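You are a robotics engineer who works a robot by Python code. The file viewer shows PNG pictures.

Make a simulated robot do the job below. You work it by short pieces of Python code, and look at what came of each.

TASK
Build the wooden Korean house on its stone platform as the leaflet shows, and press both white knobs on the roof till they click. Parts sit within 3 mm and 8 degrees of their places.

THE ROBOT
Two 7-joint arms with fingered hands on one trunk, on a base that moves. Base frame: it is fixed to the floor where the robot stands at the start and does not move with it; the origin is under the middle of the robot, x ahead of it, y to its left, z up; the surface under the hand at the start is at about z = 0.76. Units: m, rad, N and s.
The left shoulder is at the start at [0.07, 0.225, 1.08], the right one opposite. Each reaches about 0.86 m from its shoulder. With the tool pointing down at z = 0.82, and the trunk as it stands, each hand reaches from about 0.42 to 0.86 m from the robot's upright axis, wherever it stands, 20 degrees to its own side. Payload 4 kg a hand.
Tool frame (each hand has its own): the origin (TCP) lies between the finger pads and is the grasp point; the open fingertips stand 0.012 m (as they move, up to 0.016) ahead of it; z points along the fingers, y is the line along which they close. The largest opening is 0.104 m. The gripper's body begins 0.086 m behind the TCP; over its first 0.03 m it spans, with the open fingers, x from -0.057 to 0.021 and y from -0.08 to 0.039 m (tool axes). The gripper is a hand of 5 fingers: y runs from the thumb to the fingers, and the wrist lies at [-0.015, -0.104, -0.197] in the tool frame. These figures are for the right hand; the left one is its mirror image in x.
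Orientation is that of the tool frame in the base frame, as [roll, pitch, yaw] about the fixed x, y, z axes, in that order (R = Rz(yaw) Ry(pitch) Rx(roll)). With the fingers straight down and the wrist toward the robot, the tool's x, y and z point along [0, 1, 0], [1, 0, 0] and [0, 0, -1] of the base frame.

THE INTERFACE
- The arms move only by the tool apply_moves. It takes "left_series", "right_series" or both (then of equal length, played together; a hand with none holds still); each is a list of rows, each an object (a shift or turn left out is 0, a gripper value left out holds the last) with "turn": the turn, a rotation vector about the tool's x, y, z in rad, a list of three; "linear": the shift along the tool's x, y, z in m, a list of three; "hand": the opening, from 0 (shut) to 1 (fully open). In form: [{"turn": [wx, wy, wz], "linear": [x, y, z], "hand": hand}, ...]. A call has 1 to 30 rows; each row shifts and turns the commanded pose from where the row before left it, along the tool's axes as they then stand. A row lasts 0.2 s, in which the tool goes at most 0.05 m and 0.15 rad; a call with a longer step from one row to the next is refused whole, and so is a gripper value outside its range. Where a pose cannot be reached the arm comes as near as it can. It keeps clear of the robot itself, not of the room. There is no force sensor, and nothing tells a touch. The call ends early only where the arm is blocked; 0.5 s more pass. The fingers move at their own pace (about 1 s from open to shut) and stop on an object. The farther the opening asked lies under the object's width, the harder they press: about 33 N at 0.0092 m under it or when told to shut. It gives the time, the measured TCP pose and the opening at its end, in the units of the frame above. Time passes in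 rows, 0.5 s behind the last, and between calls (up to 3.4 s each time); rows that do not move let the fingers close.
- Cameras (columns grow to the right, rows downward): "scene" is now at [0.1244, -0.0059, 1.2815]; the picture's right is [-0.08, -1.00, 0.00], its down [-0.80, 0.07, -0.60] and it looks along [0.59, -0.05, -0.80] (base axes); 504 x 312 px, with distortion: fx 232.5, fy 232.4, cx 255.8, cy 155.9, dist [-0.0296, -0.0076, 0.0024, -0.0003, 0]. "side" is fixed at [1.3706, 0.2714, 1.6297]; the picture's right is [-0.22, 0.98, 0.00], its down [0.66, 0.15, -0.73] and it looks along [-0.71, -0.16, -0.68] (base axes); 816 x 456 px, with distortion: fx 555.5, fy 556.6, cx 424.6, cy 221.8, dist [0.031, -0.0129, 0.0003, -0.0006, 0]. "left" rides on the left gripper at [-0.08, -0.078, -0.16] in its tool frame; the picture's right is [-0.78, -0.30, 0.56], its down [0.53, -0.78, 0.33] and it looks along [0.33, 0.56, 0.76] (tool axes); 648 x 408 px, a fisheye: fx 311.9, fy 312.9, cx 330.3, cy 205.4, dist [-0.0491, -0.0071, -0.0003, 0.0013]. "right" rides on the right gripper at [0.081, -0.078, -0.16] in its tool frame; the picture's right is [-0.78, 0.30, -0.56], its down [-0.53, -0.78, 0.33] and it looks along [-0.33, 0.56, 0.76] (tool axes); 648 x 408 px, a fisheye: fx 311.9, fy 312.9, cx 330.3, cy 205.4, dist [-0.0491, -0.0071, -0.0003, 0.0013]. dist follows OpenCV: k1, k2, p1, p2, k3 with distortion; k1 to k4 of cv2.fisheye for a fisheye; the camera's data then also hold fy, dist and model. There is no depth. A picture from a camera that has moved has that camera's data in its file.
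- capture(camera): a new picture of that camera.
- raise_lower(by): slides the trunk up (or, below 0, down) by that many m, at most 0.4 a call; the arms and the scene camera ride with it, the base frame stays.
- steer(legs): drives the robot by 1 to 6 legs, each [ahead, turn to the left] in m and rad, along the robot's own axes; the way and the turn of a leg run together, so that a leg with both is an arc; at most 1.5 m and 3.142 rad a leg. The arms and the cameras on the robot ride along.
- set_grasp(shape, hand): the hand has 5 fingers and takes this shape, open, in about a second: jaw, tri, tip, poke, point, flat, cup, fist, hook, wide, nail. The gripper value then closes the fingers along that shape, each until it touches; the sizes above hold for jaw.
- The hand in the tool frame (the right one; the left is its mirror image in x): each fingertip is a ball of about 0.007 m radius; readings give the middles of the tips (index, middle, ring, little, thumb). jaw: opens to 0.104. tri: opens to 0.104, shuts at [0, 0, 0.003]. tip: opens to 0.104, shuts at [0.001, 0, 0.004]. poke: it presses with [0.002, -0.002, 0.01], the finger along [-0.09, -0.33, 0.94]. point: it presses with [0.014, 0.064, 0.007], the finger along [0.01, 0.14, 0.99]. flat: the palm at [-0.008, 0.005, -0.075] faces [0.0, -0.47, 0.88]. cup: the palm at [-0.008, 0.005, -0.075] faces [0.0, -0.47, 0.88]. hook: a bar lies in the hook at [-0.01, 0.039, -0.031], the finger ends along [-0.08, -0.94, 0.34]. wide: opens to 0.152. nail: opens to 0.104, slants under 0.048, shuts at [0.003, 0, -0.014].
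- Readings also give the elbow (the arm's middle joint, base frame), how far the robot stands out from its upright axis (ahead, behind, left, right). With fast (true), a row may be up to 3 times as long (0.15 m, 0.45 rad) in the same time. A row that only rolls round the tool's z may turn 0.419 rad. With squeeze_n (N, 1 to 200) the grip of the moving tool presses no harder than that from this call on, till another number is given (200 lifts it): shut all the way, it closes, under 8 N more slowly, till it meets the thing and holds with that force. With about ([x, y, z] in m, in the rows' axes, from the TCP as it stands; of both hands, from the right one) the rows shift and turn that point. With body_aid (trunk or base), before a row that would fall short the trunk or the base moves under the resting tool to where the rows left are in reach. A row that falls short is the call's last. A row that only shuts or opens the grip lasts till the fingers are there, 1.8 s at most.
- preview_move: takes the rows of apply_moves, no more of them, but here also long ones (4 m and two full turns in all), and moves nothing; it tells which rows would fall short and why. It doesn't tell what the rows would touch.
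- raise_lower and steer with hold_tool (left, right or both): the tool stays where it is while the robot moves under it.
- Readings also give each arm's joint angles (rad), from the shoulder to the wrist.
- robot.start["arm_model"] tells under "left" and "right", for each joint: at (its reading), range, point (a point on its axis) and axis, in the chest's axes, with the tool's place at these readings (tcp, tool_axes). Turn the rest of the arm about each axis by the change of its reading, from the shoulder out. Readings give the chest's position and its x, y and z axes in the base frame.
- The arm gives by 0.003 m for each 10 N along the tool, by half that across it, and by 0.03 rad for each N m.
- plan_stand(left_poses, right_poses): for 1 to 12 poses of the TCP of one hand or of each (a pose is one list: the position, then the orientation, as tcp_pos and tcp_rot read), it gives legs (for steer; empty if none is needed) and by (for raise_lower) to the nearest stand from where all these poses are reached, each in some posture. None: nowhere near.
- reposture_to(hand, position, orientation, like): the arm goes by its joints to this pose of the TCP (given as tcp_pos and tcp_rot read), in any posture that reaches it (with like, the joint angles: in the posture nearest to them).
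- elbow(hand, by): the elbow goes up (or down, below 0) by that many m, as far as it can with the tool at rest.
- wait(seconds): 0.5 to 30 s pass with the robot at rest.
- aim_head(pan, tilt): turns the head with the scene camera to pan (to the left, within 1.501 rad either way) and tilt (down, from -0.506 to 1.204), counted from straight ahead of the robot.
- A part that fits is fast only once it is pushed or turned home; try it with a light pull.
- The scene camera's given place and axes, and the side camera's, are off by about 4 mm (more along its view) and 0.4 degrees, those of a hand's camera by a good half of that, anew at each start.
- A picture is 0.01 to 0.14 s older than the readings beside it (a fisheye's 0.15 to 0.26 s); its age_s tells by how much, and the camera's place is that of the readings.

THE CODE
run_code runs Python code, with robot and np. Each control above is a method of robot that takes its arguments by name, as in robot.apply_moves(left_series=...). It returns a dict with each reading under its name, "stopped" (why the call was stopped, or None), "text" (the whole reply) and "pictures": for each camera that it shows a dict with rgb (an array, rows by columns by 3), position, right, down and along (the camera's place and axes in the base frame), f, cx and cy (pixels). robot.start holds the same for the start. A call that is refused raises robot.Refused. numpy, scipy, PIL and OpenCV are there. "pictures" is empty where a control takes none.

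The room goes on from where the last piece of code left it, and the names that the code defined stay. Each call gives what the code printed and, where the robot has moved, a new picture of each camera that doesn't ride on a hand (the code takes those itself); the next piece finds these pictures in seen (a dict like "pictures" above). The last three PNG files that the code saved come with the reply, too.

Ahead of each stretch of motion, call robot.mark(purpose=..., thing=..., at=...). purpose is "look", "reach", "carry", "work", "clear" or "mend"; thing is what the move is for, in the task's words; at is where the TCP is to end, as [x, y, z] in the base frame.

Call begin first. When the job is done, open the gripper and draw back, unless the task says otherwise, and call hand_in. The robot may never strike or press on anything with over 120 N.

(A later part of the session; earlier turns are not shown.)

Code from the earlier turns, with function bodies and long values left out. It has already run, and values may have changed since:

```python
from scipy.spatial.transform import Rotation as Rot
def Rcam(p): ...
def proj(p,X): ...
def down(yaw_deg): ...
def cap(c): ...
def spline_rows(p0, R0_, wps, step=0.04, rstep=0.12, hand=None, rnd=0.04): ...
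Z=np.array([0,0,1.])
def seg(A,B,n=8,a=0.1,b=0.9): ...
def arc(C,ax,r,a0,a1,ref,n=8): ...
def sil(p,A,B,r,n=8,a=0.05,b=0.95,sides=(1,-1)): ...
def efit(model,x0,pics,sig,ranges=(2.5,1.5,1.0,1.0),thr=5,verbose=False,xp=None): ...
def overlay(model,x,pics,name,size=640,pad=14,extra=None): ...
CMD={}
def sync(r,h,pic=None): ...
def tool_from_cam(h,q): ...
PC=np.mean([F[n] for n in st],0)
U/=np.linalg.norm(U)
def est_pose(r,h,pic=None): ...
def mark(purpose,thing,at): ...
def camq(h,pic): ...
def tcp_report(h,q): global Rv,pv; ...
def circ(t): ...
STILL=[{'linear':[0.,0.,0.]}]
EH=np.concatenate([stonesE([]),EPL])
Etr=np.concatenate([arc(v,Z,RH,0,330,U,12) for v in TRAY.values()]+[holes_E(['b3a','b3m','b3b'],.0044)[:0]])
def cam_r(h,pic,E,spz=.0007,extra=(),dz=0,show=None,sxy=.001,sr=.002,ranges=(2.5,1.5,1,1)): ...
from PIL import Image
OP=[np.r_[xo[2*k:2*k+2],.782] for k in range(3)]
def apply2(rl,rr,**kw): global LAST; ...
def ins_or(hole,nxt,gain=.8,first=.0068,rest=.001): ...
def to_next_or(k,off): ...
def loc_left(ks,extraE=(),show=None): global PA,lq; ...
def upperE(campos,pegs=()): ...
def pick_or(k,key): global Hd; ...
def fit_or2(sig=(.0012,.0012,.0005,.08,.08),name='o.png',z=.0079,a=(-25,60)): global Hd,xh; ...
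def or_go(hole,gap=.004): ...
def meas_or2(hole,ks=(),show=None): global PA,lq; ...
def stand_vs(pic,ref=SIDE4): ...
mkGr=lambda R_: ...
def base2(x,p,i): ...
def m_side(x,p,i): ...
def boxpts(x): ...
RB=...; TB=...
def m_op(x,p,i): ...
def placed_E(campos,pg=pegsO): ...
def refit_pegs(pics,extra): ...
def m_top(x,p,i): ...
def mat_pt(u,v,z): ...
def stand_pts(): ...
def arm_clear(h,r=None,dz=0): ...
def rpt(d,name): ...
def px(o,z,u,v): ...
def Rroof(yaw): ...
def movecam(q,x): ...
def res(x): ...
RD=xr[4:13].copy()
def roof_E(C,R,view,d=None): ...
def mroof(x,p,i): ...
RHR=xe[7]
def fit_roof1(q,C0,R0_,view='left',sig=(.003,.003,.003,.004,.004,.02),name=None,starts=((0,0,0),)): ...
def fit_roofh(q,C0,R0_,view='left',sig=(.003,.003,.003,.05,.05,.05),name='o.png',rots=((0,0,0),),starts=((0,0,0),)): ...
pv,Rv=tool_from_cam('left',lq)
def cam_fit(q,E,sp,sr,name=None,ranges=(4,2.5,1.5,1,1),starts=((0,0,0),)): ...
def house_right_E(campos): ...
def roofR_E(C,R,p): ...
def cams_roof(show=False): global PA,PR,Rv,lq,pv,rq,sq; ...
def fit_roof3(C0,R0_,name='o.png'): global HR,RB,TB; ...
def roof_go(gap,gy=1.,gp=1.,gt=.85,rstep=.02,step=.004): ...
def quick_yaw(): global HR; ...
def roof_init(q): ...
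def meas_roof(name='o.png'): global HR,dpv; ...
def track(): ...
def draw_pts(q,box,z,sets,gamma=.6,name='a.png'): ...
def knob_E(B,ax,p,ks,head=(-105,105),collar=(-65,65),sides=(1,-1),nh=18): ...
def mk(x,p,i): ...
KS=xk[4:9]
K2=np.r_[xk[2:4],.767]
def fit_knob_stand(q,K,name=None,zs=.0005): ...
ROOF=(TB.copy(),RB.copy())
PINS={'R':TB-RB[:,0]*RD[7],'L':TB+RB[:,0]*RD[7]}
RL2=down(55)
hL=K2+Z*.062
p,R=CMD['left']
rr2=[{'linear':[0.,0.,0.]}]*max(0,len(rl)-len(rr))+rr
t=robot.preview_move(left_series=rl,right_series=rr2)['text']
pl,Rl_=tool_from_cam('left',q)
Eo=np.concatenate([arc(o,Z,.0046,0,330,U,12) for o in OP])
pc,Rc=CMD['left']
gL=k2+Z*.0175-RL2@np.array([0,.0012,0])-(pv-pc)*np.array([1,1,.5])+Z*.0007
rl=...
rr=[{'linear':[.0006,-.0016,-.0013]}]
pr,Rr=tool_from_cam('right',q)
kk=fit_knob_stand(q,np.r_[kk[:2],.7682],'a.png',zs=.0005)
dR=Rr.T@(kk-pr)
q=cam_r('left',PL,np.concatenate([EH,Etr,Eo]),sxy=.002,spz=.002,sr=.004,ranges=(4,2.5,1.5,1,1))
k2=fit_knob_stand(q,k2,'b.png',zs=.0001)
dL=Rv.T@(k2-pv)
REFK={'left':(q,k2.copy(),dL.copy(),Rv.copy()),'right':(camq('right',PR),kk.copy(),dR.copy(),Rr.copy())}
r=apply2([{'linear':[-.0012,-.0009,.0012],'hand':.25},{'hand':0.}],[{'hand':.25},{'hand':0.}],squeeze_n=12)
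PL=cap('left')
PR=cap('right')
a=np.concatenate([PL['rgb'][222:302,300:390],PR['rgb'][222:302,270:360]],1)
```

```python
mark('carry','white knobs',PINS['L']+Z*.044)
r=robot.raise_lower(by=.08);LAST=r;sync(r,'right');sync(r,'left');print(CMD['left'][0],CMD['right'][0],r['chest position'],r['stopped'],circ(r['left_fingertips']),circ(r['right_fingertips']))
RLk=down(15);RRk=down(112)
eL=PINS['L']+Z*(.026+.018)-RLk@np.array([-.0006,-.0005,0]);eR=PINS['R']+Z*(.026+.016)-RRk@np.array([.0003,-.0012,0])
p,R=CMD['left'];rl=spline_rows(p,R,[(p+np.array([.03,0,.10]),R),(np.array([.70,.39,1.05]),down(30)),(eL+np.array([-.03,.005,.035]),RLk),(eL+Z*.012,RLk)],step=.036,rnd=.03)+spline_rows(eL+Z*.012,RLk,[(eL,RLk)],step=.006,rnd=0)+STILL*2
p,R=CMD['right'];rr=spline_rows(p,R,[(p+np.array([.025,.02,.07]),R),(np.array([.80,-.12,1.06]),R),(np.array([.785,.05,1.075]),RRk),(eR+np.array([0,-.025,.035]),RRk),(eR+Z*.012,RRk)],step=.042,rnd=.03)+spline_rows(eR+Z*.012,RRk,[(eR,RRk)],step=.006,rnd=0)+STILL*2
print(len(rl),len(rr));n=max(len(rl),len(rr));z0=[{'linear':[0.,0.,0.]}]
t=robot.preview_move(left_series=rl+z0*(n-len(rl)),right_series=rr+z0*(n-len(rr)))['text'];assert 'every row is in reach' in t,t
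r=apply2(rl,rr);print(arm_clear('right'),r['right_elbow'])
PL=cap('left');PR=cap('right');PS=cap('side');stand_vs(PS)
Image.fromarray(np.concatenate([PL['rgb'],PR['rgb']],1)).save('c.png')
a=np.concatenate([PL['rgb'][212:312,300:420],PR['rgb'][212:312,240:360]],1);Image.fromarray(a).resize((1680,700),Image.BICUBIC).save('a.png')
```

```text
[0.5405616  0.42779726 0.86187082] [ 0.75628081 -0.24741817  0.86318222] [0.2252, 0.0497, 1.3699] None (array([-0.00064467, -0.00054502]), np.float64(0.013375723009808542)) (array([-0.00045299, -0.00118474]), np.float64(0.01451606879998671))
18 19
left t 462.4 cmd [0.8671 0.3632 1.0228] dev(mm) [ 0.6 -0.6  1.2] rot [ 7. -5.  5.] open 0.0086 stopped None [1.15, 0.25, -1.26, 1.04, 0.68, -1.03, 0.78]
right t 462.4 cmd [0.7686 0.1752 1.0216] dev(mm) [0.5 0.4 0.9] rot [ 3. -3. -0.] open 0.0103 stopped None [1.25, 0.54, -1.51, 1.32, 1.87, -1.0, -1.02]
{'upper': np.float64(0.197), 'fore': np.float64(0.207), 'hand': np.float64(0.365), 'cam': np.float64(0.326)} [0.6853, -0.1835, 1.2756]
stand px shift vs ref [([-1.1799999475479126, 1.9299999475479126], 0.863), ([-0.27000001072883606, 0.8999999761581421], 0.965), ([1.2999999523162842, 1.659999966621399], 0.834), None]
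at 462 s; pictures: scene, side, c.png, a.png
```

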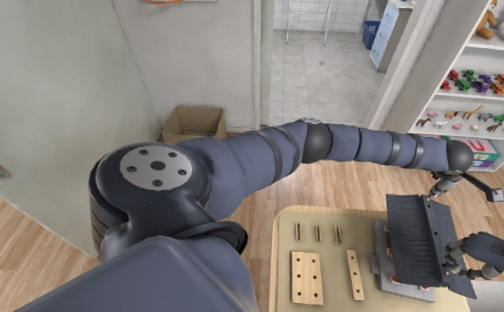

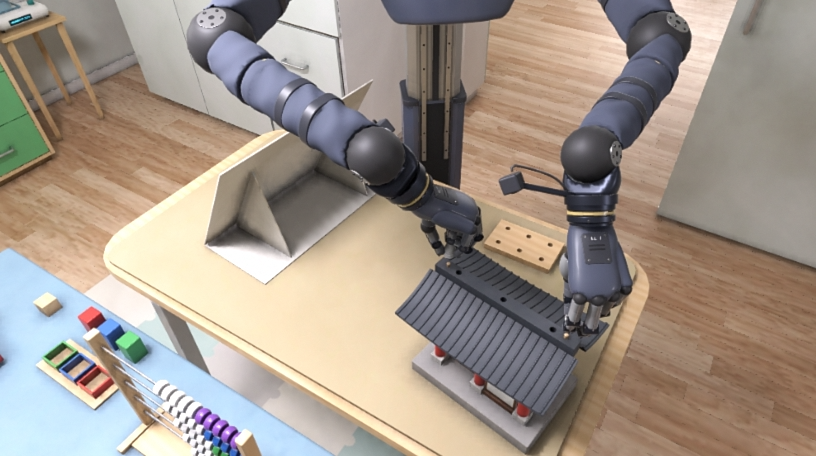

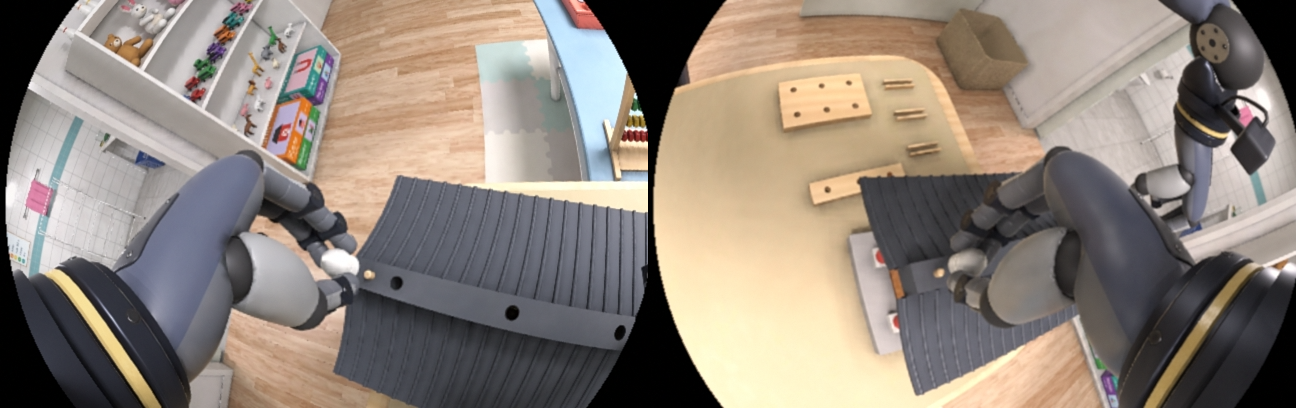

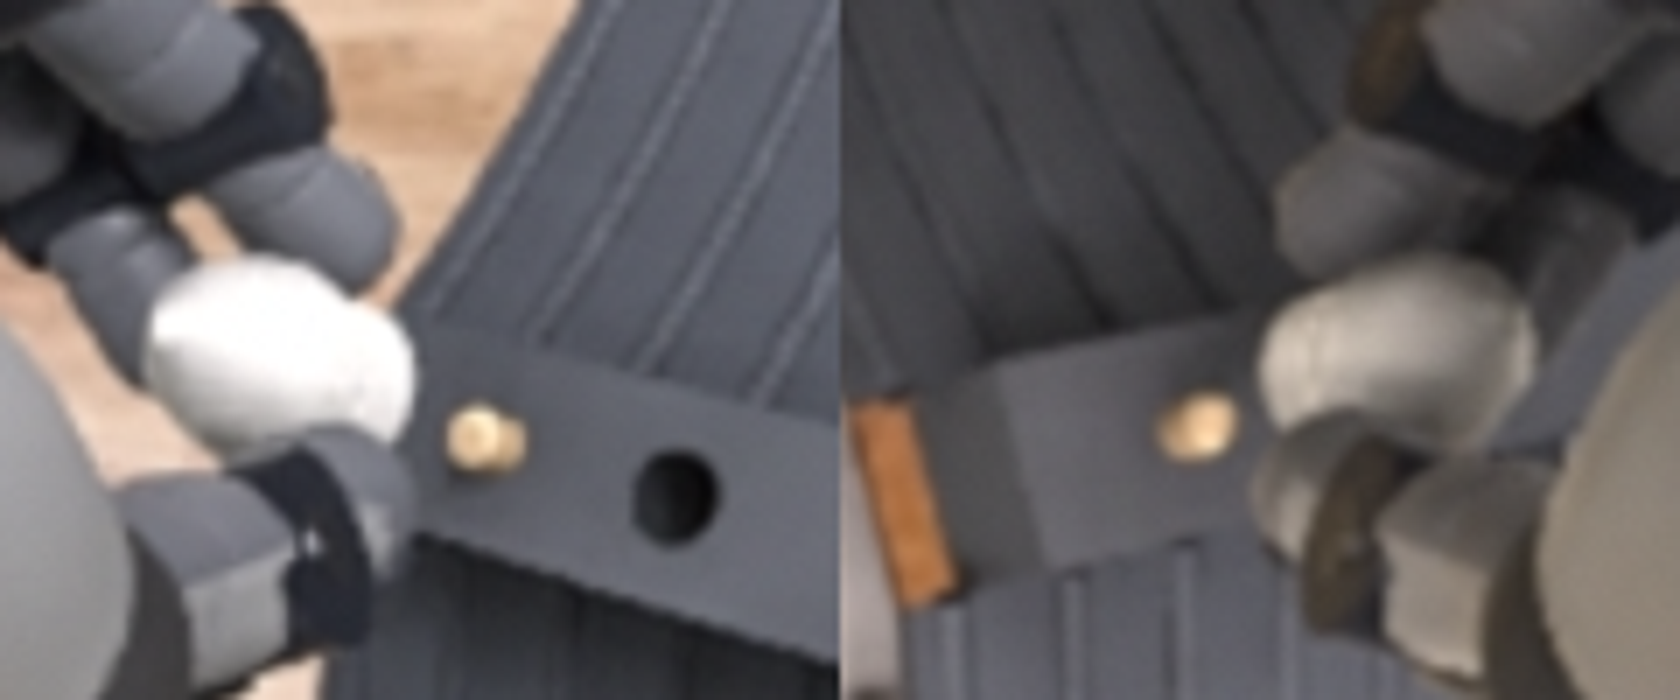

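```python
PINR,PINH=.003,.0062
def pin_E(B,campos,r=None,h=None,rt=.0026):
    r=r or PINR;h=h or PINH;p={'position':campos};v=campos-B
    return np.concatenate([sil(p,B,B+Z*h,r,3,.15,.7),arc(B+Z*h,Z,rt,115,245,v,7),arc(B,Z,r,-60,60,v,6)])
def roofcam_E(h,campos,pin=True):
    C,R=ROOF;w,Lr,Hr,Ls,hs,E,D,pa,ph=RD;a,b,n=R.T;P=lambda i,j,k: C+a*i+b*j+n*k
    if h=='left':
        o=[arc(P(j*.085,0,0),n,RHR,0,330,a,12) for j in(-1,0,1)]+[seg(P(.1,s*w,0),P(-.07,s*w,0),18,0,1) for s in(1,-1)]
        if pin: o.append(pin_E(PINS['L'],campos))
    else:
        o=[seg(P(-Lr,s*w,0),P(-.104,s*w,0),6,.1,1) for s in(1,-1)]+[seg(P(-Lr,w,0),P(-Lr,-w,0),6,.15,.85),seg(P(-Lr,w,-.028),P(-Lr,-w,-.028),4,.3,.8)]
        if pin: o.append(pin_E(PINS['R'],campos))
        ok=(EH[:,:3]-PC)@U<-.11;o+=[EH[ok],Etr,Eo[:12]]
    return np.concatenate(o)
def loc_roof(h,pic,pin=True,name=None):
    q=dict(camq(h,pic));pt,_=tool_from_cam(h,q);pe=est_pose(LAST,h)[0];q['position']=q['position']+(pe-pt);pt=pe;c=q['position']
    E=roofcam_E(h,c,pin);uv=proj(q,E[:,:3]);E=E[(uv[:,0]>5)&(uv[:,0]<640)&(uv[:,1]>3)&(uv[:,1]<404)&(np.hypot(uv[:,0]-330,uv[:,1]-205)<315)]
    def m2(x,p,i):
        R=Rot.from_rotvec(x[3:]).as_matrix();return np.c_[(E[:,:3]-pt)@R.T+pt+x[:3],E[:,3:]@R.T]
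    best=None
    for s in[(0,0,0),(.002,0,0),(-.002,0,0),(0,.002,0),(0,-.002,0),(0,0,.003),(0,0,-.003)]:
        x=efit(m2,np.r_[s,0,0,0],[q],[.002]*3+[.004]*3,ranges=(3,2,1,1),thr=4,xp=np.zeros(6));mm=efit.rms[0];sc=(mm[0] or 1)+2*(1-mm[1]/mm[2])
        if best is None or sc<best[0]: best=(sc,x,efit.rms,efit.sd)
    x=best[1]
    if name: overlay(m2,x,[q],name,size=1000,pad=15)
    R=Rot.from_rotvec(x[3:]).as_matrix();q2=dict(q);q2['position']=R.T@(c-pt-x[:3])+pt;q2['right'],q2['down'],q2['along']=Rcam(q)@R
    print(h,'tcp shift',(-x[:3]*1000).round(1),'turn',(-x[3:]*1000).round(1),best[2],'sd',(best[3]*1000).round(2));return q2
lq=loc_roof('left',PL,name='a.png');rq=loc_roof('right',PR,name='b.png')
```

```text
left tcp shift [ 0.7  1.3 -0.8] turn [-3.4  1.6  2.8] [(0.18, 83, 85)] sd [0.18 0.18 0.23 2.88 3.67 0.51]
right tcp shift [-1.5  1.9 -0.5] turn [ 0.  -0.6 -1.4] [(0.1, 136, 141)] sd [0.2  0.35 0.7  0.7  1.45 0.57]
at 462 s; pictures: a.png, b.png
```

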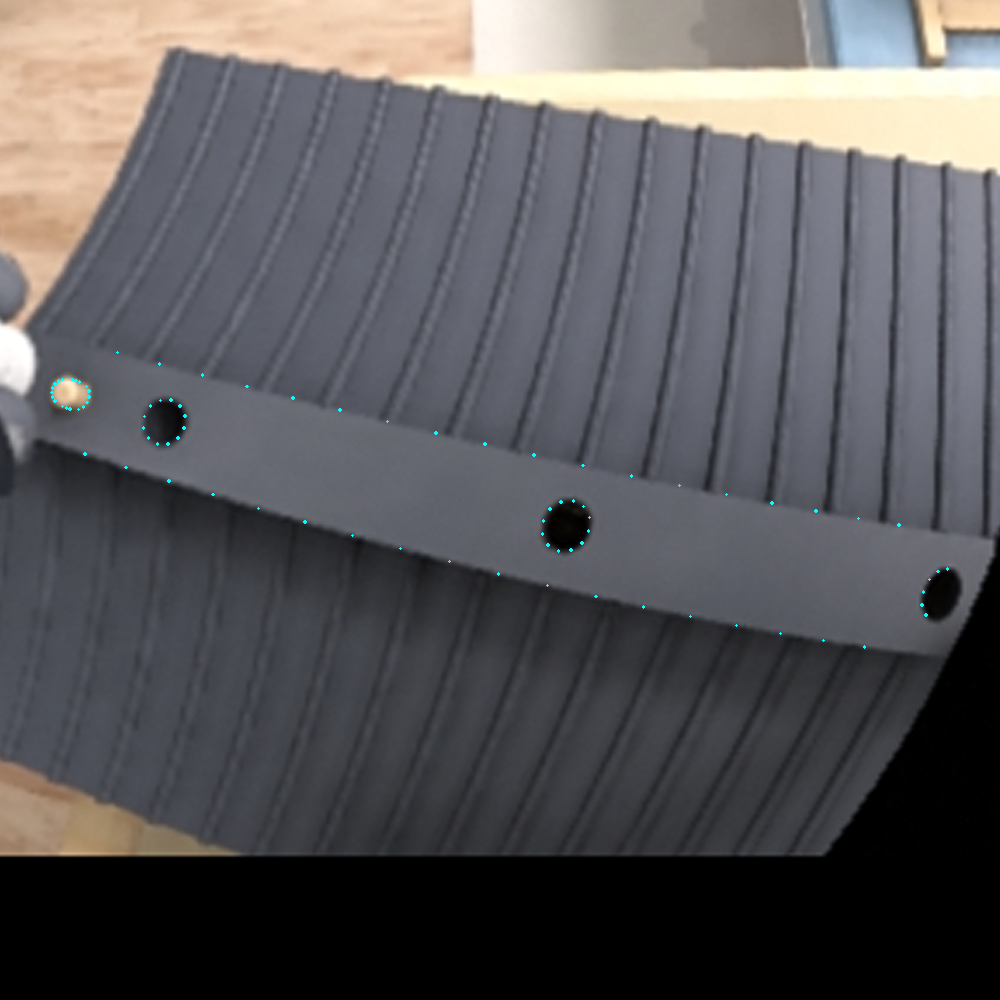

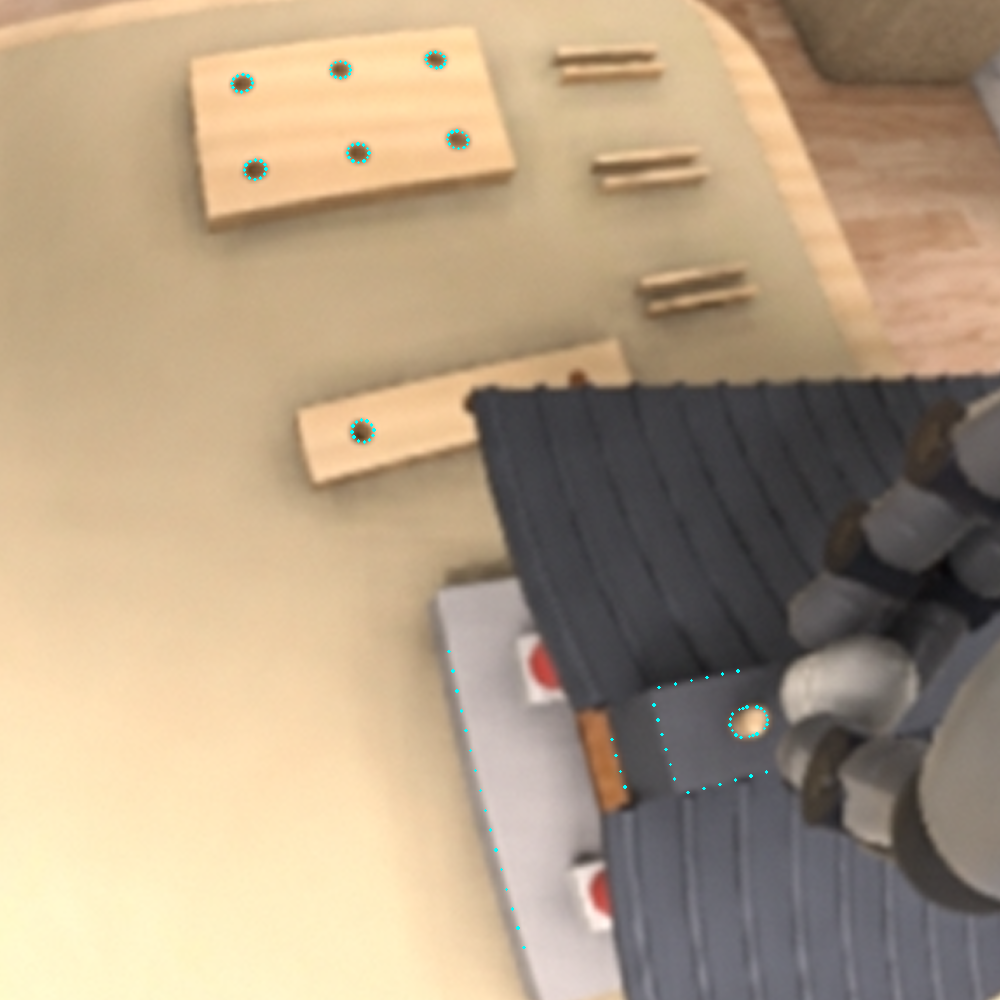

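```python
import inspect
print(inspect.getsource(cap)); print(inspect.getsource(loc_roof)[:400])
PL=cap('left');PR=cap('right')
Image.fromarray(np.hstack([PL['rgb'],PR['rgb']])).resize((1944,612),Image.LANCZOS).save('a.png')
lq=loc_roof('left',PL,name='b.png');rq=loc_roof('right',PR,name='c.png')
for h,q in(('left',lq),('right',rq)):
    p,R=tool_from_cam(h,q);print(h,p.round(4),R.round(3).tolist(),CMD[h][0].round(4))
    print(REFK[h][1:3])
print([k for k in LAST.keys()])
```

```text
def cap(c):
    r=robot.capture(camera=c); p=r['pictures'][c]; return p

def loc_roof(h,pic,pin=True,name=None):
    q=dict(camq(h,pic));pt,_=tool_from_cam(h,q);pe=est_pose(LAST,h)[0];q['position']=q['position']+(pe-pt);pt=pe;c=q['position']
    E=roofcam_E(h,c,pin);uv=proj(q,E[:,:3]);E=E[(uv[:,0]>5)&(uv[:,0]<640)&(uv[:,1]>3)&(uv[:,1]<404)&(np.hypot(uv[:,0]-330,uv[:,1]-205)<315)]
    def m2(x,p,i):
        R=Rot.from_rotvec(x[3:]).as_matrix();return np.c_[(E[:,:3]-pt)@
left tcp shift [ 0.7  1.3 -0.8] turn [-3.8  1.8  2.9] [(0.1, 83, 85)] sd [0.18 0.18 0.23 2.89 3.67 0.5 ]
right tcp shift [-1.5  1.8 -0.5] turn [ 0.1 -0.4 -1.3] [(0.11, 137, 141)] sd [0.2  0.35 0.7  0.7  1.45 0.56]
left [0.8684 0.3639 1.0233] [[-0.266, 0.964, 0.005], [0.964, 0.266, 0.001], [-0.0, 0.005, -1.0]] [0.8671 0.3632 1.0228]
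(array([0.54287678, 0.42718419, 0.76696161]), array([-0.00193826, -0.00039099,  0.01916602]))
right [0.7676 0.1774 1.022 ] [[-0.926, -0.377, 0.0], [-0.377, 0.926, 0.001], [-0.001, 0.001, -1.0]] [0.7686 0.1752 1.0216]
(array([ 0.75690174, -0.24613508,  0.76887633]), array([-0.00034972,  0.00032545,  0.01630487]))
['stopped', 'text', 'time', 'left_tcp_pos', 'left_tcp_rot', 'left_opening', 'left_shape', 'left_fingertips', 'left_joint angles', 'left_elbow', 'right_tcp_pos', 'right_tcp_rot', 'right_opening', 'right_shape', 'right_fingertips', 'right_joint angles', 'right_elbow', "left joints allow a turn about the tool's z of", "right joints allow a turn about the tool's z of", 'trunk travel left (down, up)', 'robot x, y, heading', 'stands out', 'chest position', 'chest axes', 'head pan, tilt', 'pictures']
at 462 s; pictures: a.png, b.png, c.png
```

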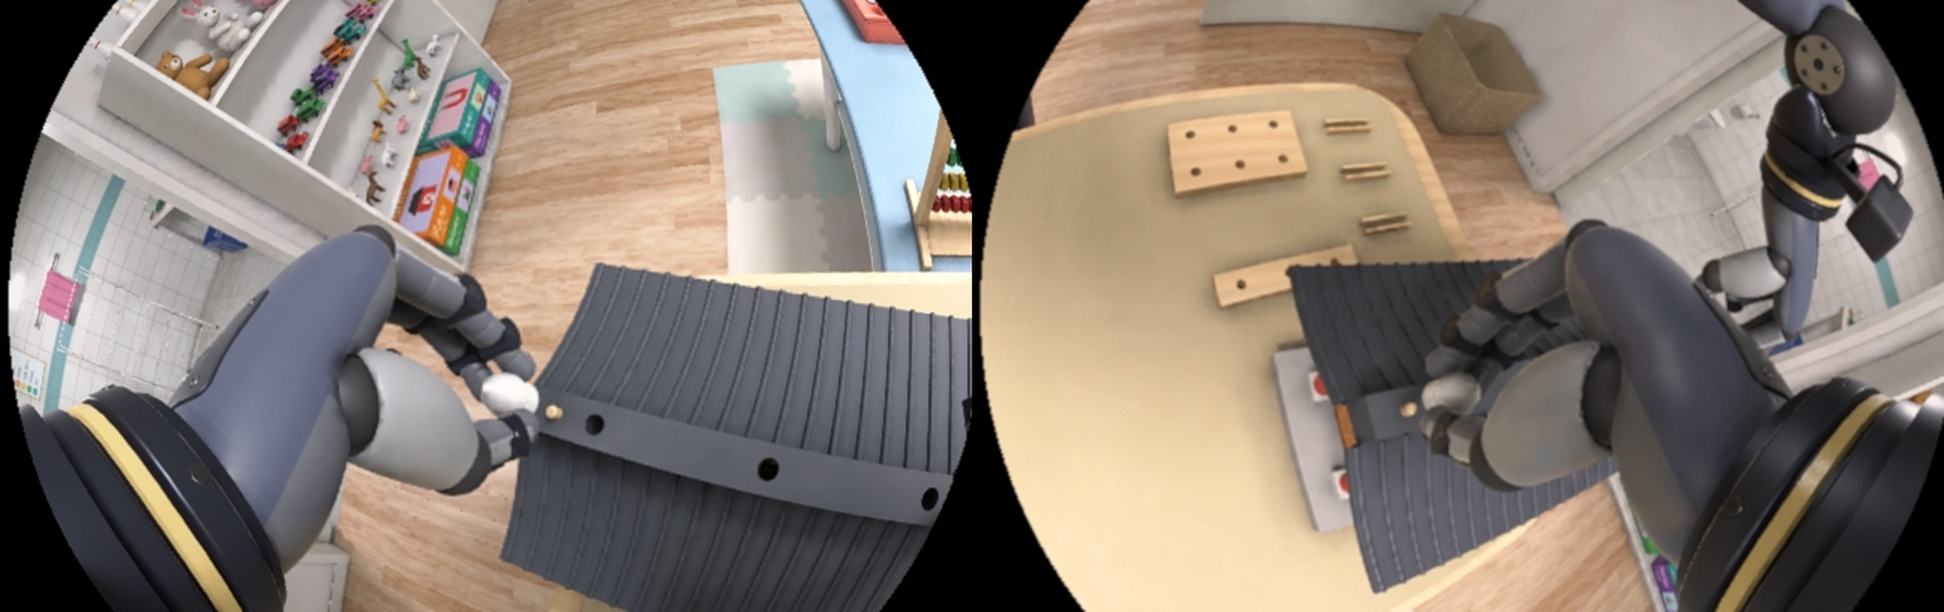

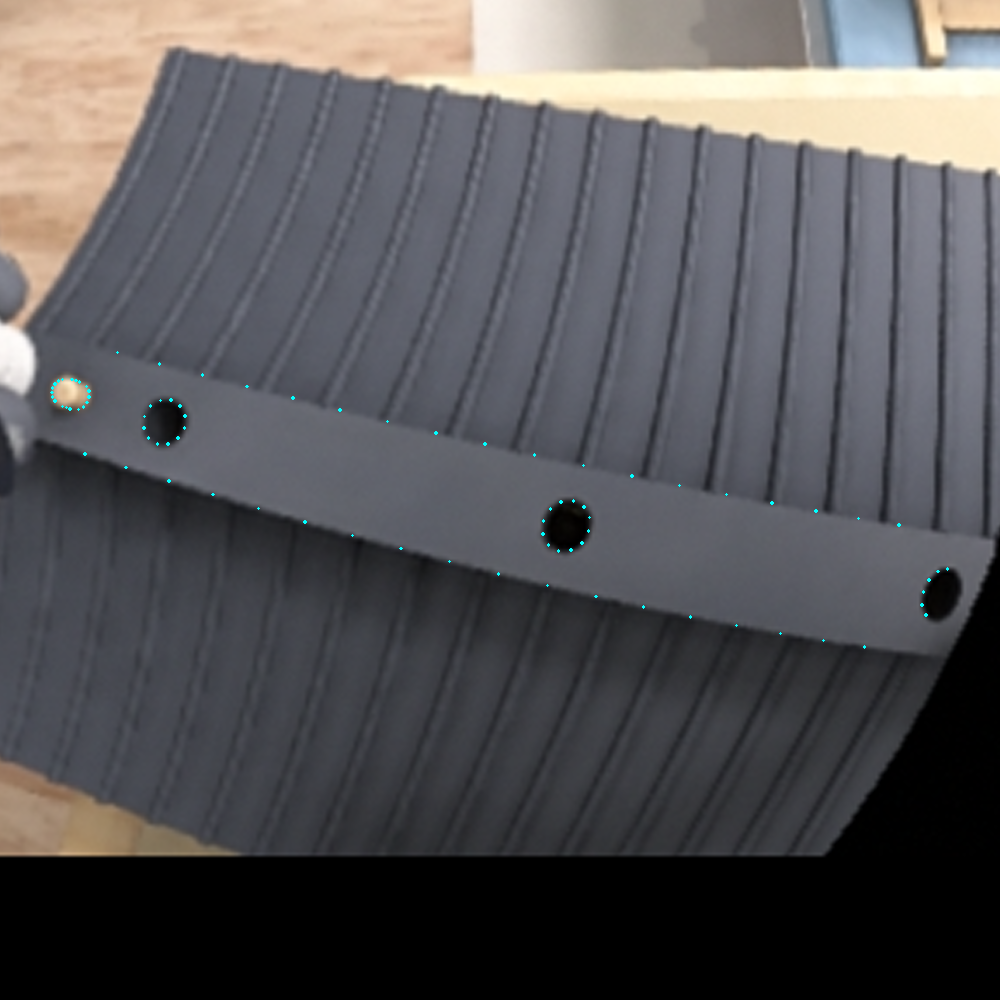

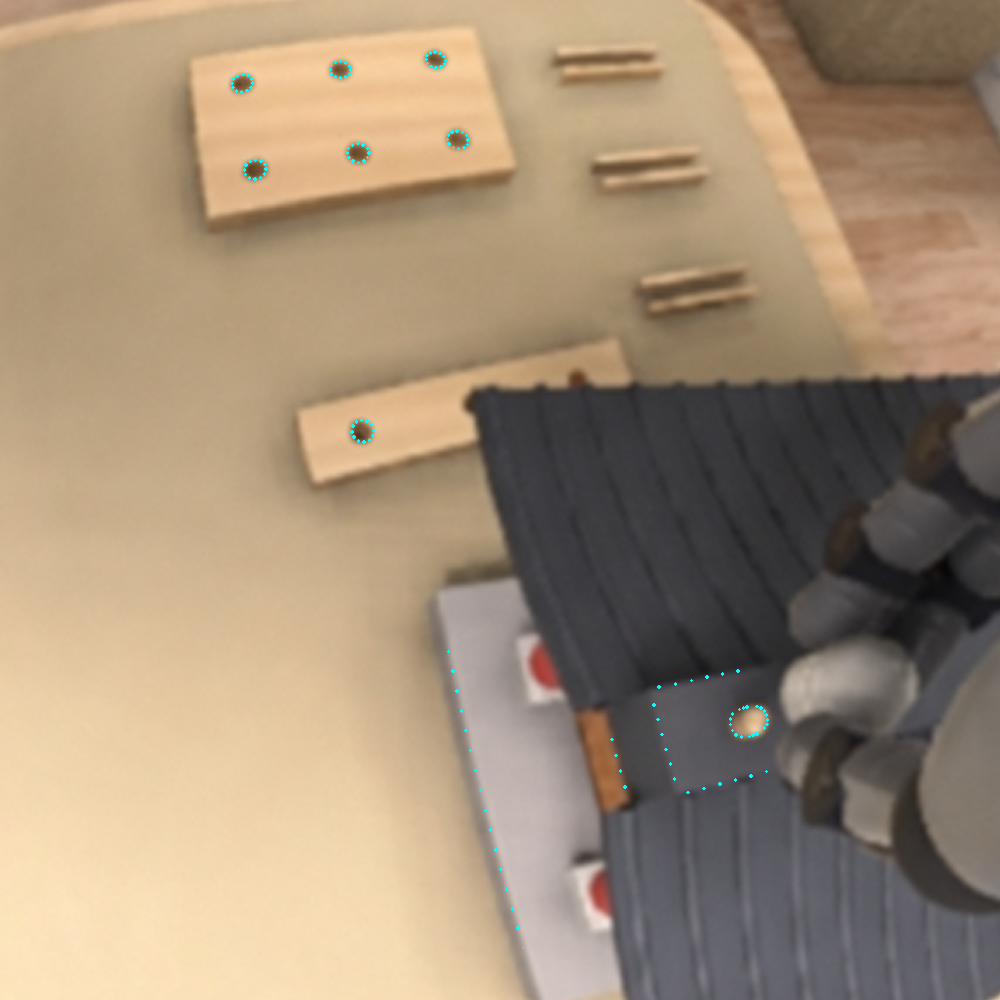

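```python
print(LAST['left_fingertips'],LAST['right_fingertips'],LAST['left_opening'],LAST['right_opening'])
print(circ(LAST['left_fingertips']),circ(LAST['right_fingertips']))
Z=np.array([0,0,1.])
ims=[]
for h,q,kt in(('left',lq,np.array([-.0006,-.0005,.0185])),('right',rq,np.array([-.0002,-.0012,.016]))):
    p,R=tool_from_cam(h,q);B=p+R@kt
    m=lambda x,pp,i: knob_E(x[:3],Z,pp,KS)
    ims.append(overlay(m,B,[q],None,size=700,pad=18))
    print(h,B.round(4))
M=Image.new('RGB',(1400,700));M.paste(ims[0],(0,0));M.paste(ims[1],(700,0));M.save('a.png')
ims=[]
for h in('left','right'):
    q,B=REFK[h][:2]
    m=lambda x,pp,i: knob_E(x[:3],Z,pp,KS)
    ims.append(overlay(m,B,[q],None,size=700,pad=18))
M=Image.new('RGB',(1400,700));M.paste(ims[0],(0,0));M.paste(ims[1],(700,0));M.save('b.png')
SS=cap('side');Image.fromarray(SS['rgb']).resize((1632,912),Image.LANCZOS).save('c.png')
```

```text
[[-0.0084, 0.0102, 0.0037], [0.0099, 0.0101, 0.0036], [0.0249, -0.0035, -0.0652], [0.0363, -0.0047, -0.0708], [0.0014, -0.0139, 0.0026]] [[0.0089, 0.0088, 0.0041], [-0.0092, 0.0104, 0.0045], [-0.0258, -0.0049, -0.0656], [-0.037, -0.0051, -0.0708], [-0.0003, -0.0157, 0.0032]] 0.0086 0.0103
(array([ 0.00069375, -0.00014466]), np.float64(0.013773459366276957)) (array([-0.00112356, -0.0014134 ]), np.float64(0.01431031976157624))
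left [0.8681 0.3632 1.0048]
right [0.7683 0.1764 1.006 ]
at 462 s; pictures: a.png, b.png, c.png
```

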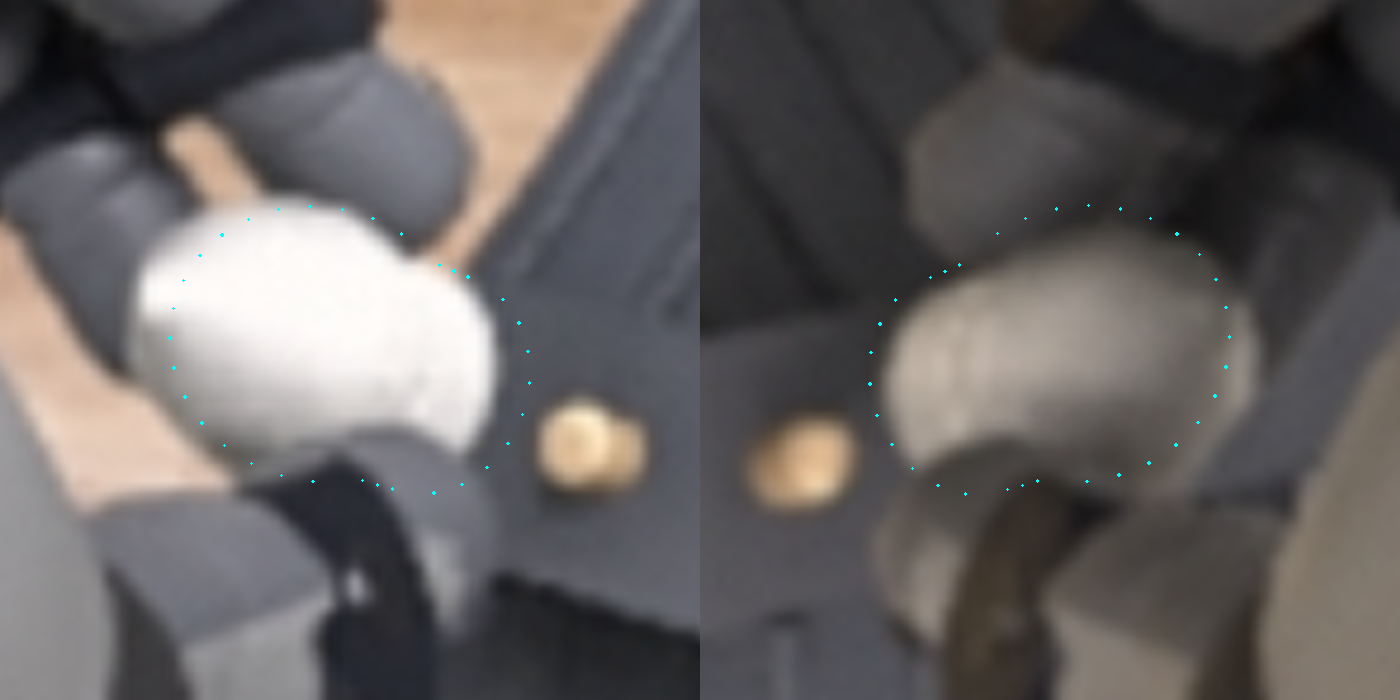

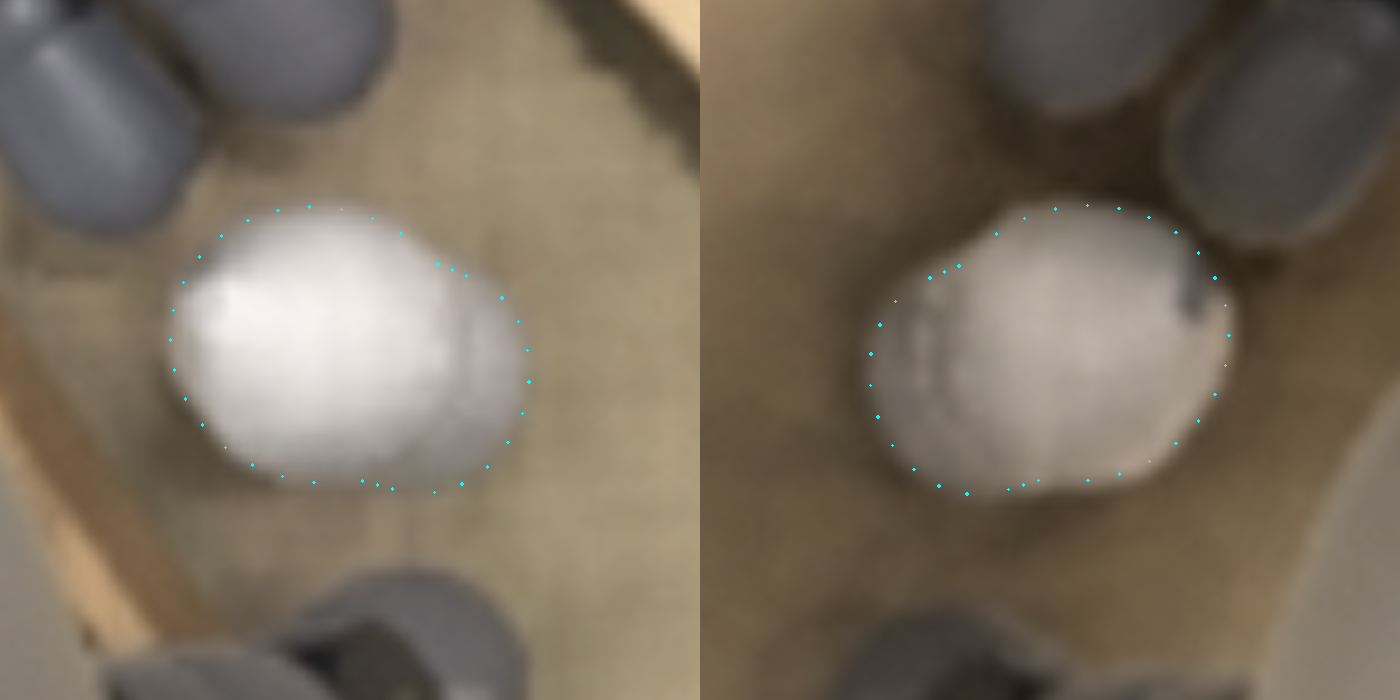

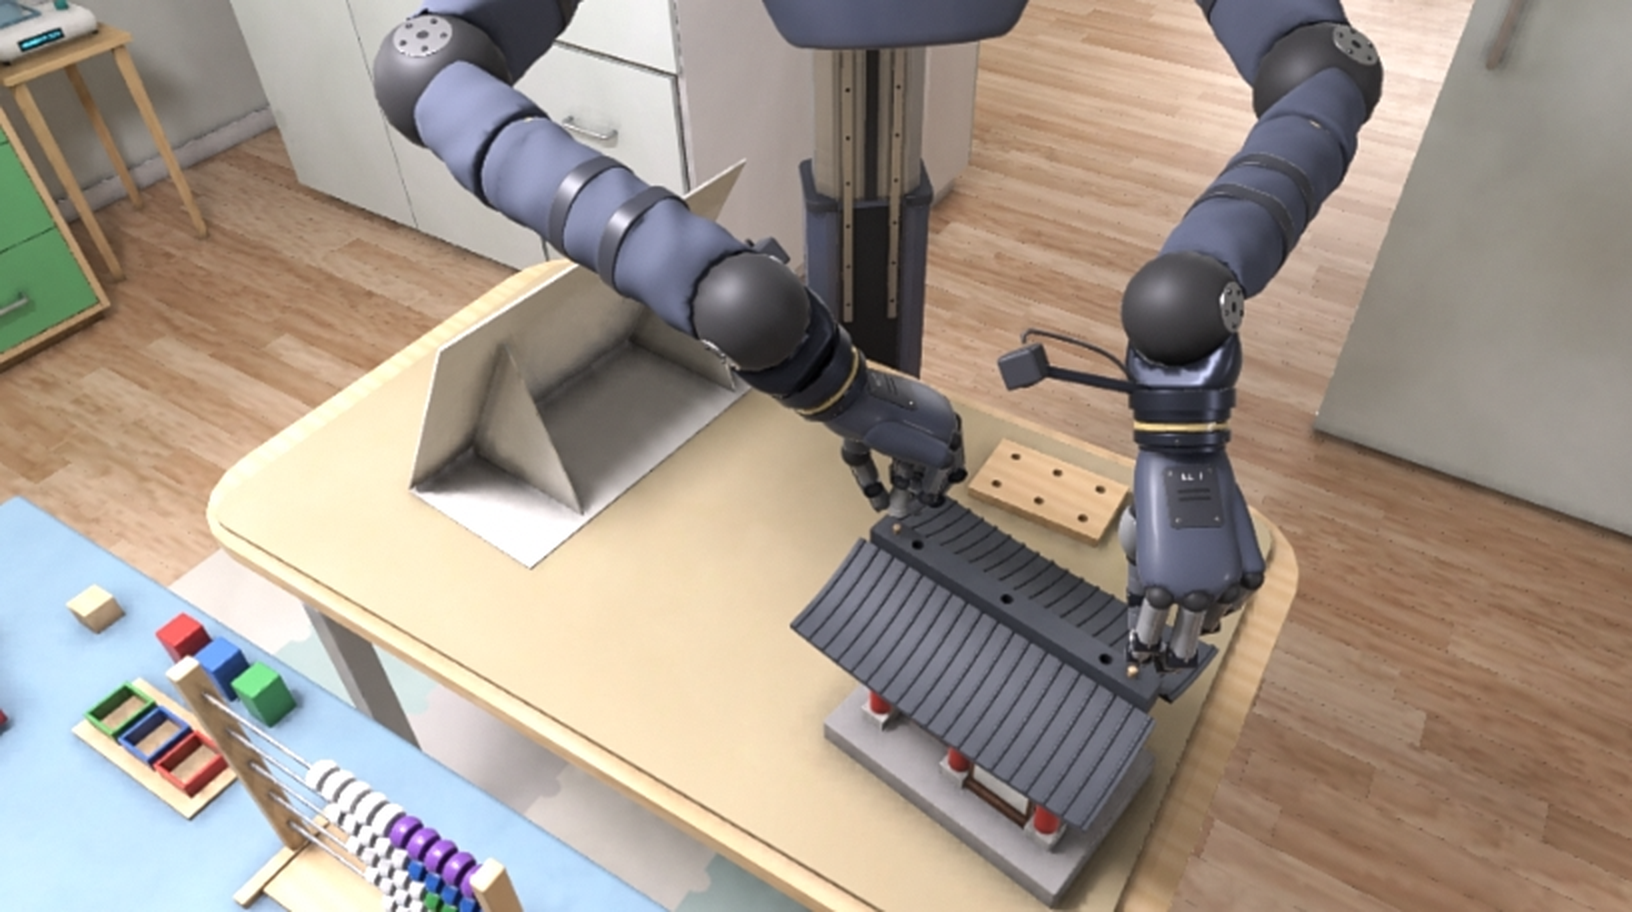

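```python
for k in range(3):
    r=robot.capture(camera='scene')
    if 'left_fingertips' in r: print([ (circ(r[h+'_fingertips'])[0]*1000).round(1) for h in('left','right')])
    else: print(r.keys());break
def fit_knob_hand(h,q,tips,name=None,sc=.0006,st=.08,x0=None,head=None,collar=None,sides=None,size=700):
    p,R=tool_from_cam(h,q);c,_=circ(tips);zt=np.mean(np.array(tips)[[0,1,4],2])
    def pose(x):
        a=np.array([x[3],x[4],1.]);a/=np.linalg.norm(a)
        Bt=np.array([x[0],x[1],zt])+a*x[2]
        return p+R@Bt,-R@a,Bt
    def m(x,pp,i):
        B,ax,_=pose(x);return knob_E(B,ax,pp,KS,head=head,collar=collar,sides=sides)
    xp=np.r_[c,.0125,0,0];best=None
    for dl in(-.002,0,.002):
      for dx in(-.001,0,.001):
        x=efit(m,xp+[dx,0,dl,0,0],[q],[sc,sc,.002,st,st],ranges=(3,2,1,1),thr=4,xp=xp);mm=efit.rms[0];s=(mm[0] or 1)+2*(1-mm[1]/mm[2])
        if best is None or s<best[0]: best=(s,x,efit.rms,efit.sd)
    x=best[1];B,ax,Bt=pose(x)
    print(h,'c',(c*1000).round(1),'x',(x[:3]*1000).round(1),x[3:].round(3),best[2],'sd',(best[3]*1000).round(2),'Bt',(Bt*1000).round(1),'B',B.round(4),'ax',ax.round(3))
    return B,ax,Bt,overlay(m,x,[q],name,size=size,pad=18)
# which side of the outline is which
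for h,q in(('left',lq),('right',rq)):
    p,R=tool_from_cam(h,q);B=p+R@[0,0,.016];E=knob_E(B,Z,q,KS);print(h,proj(q,E[:,:3]).round(0).astype(int).tolist())
```

```text
dict_keys(['stopped', 'text', 'taken', 'pictures'])
left [[346, 251], [343, 249], [340, 248], [336, 248], [333, 248], [330, 249], [327, 251], [324, 253], [323, 256], [321, 259], [321, 262], [322, 265], [323, 268], [325, 271], [327, 273], [330, 275], [333, 276], [336, 277], [349, 278], [352, 277], [355, 276], [357, 273], [359, 270], [360, 267], [359, 263], [358, 260], [357, 258], [353, 255], [352, 255], [350, 254], [345, 278], [343, 277], [342, 277]]
right [[321, 273], [325, 272], [328, 271], [331, 269], [333, 266], [335, 263], [336, 260], [336, 257], [336, 254], [335, 251], [333, 249], [331, 246], [328, 245], [325, 244], [321, 244], [318, 244], [315, 245], [312, 247], [301, 254], [299, 256], [298, 259], [298, 263], [299, 266], [301, 269], [303, 271], [306, 273], [308, 274], [313, 274], [314, 273], [316, 273], [305, 251], [306, 251], [308, 250]]
at 462 s; pictures: none, as the robot has not moved
```

```python
KA={'left':dict(head=(-105,60),collar=(-25,65),sides=(1,)),'right':dict(head=(-25,105),collar=(-65,25),sides=(-1,))}
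def both_knobs(name='a.png',**kw):
    M=Image.new('RGB',(1400,700));o={}
    for i,(h,q) in enumerate((('left',lq),('right',rq))):
        B,ax,Bt,im=fit_knob_hand(h,q,LAST[h+'_fingertips'],**KA[h],**kw);M.paste(im,(700*i,0));o[h]=(B,ax,Bt)
        print('   vs pin',((B-PINS[h[0].upper()])*1000).round(1))
    M.save(name);return o
KN=both_knobs()
KN2=both_knobs('b.png',sc=.002)
KN3=both_knobs('c.png',st=.001)
```

```text
left c [ 0.7 -0.1] x [ 0.4  0.1 12.2] [-0.004  0.008] [(0.1, 28, 30)] sd [ 0.36  0.36  0.71 11.98 12.87] Bt [ 0.3  0.2 15.5] B [0.8685 0.3643 1.0077] ax [-0.013  0.001  1.   ]
   vs pin [ 1.8  1.8 28.9]
right c [-1.1 -1.4] x [-1.8 -1.9 11.2] [0.061 0.015] [(0.1, 28, 30)] sd [ 0.39  0.37  0.75 12.75 13.  ] Bt [-1.2 -1.8 15.1] B [0.7693 0.1762 1.0069] ax [0.062 0.008 0.998]
   vs pin [ 0.6  2.3 27.3]
left c [ 0.7 -0.1] x [ 0.2 -0.  12. ] [-0.001  0.01 ] [(0.1, 28, 30)] sd [ 0.58  0.6   1.19 15.62 15.48] Bt [ 0.2  0.1 15.3] B [0.8685 0.3642 1.0079] ax [-0.015 -0.003  1.   ]
   vs pin [ 1.7  1.7 29.1]
right c [-1.1 -1.4] x [-2.1 -1.6 11.8] [0.066 0.007] [(0.11, 28, 30)] sd [ 0.76  0.71  1.41 17.87 17.69] Bt [-1.4 -1.6 15.7] B [0.7695 0.1765 1.0063] ax [0.063 0.017 0.998]
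   vs pin [ 0.7  2.5 26.7]
left c [ 0.7 -0.1] x [ 0.3  0.  12.2] [-0.  0.] [(0.15, 28, 30)] sd [0.25 0.27 0.54 1.   1.  ] Bt [ 0.3  0.  15.5] B [0.8684 0.3642 1.0078] ax [-0.005 -0.001  1.   ]
   vs pin [ 1.6  1.7 28.9]
right c [-1.1 -1.4] x [-1.2 -2.2 10.4] [0. 0.] [(0.18, 25, 30)] sd [0.27 0.33 0.62 1.   1.  ] Bt [-1.2 -2.2 14.3] B [0.7695 0.1758 1.0077] ax [-0.    -0.001  1.   ]
   vs pin [ 0.8  1.9 28.1]
at 462 s; pictures: a.png, b.png, c.png
```

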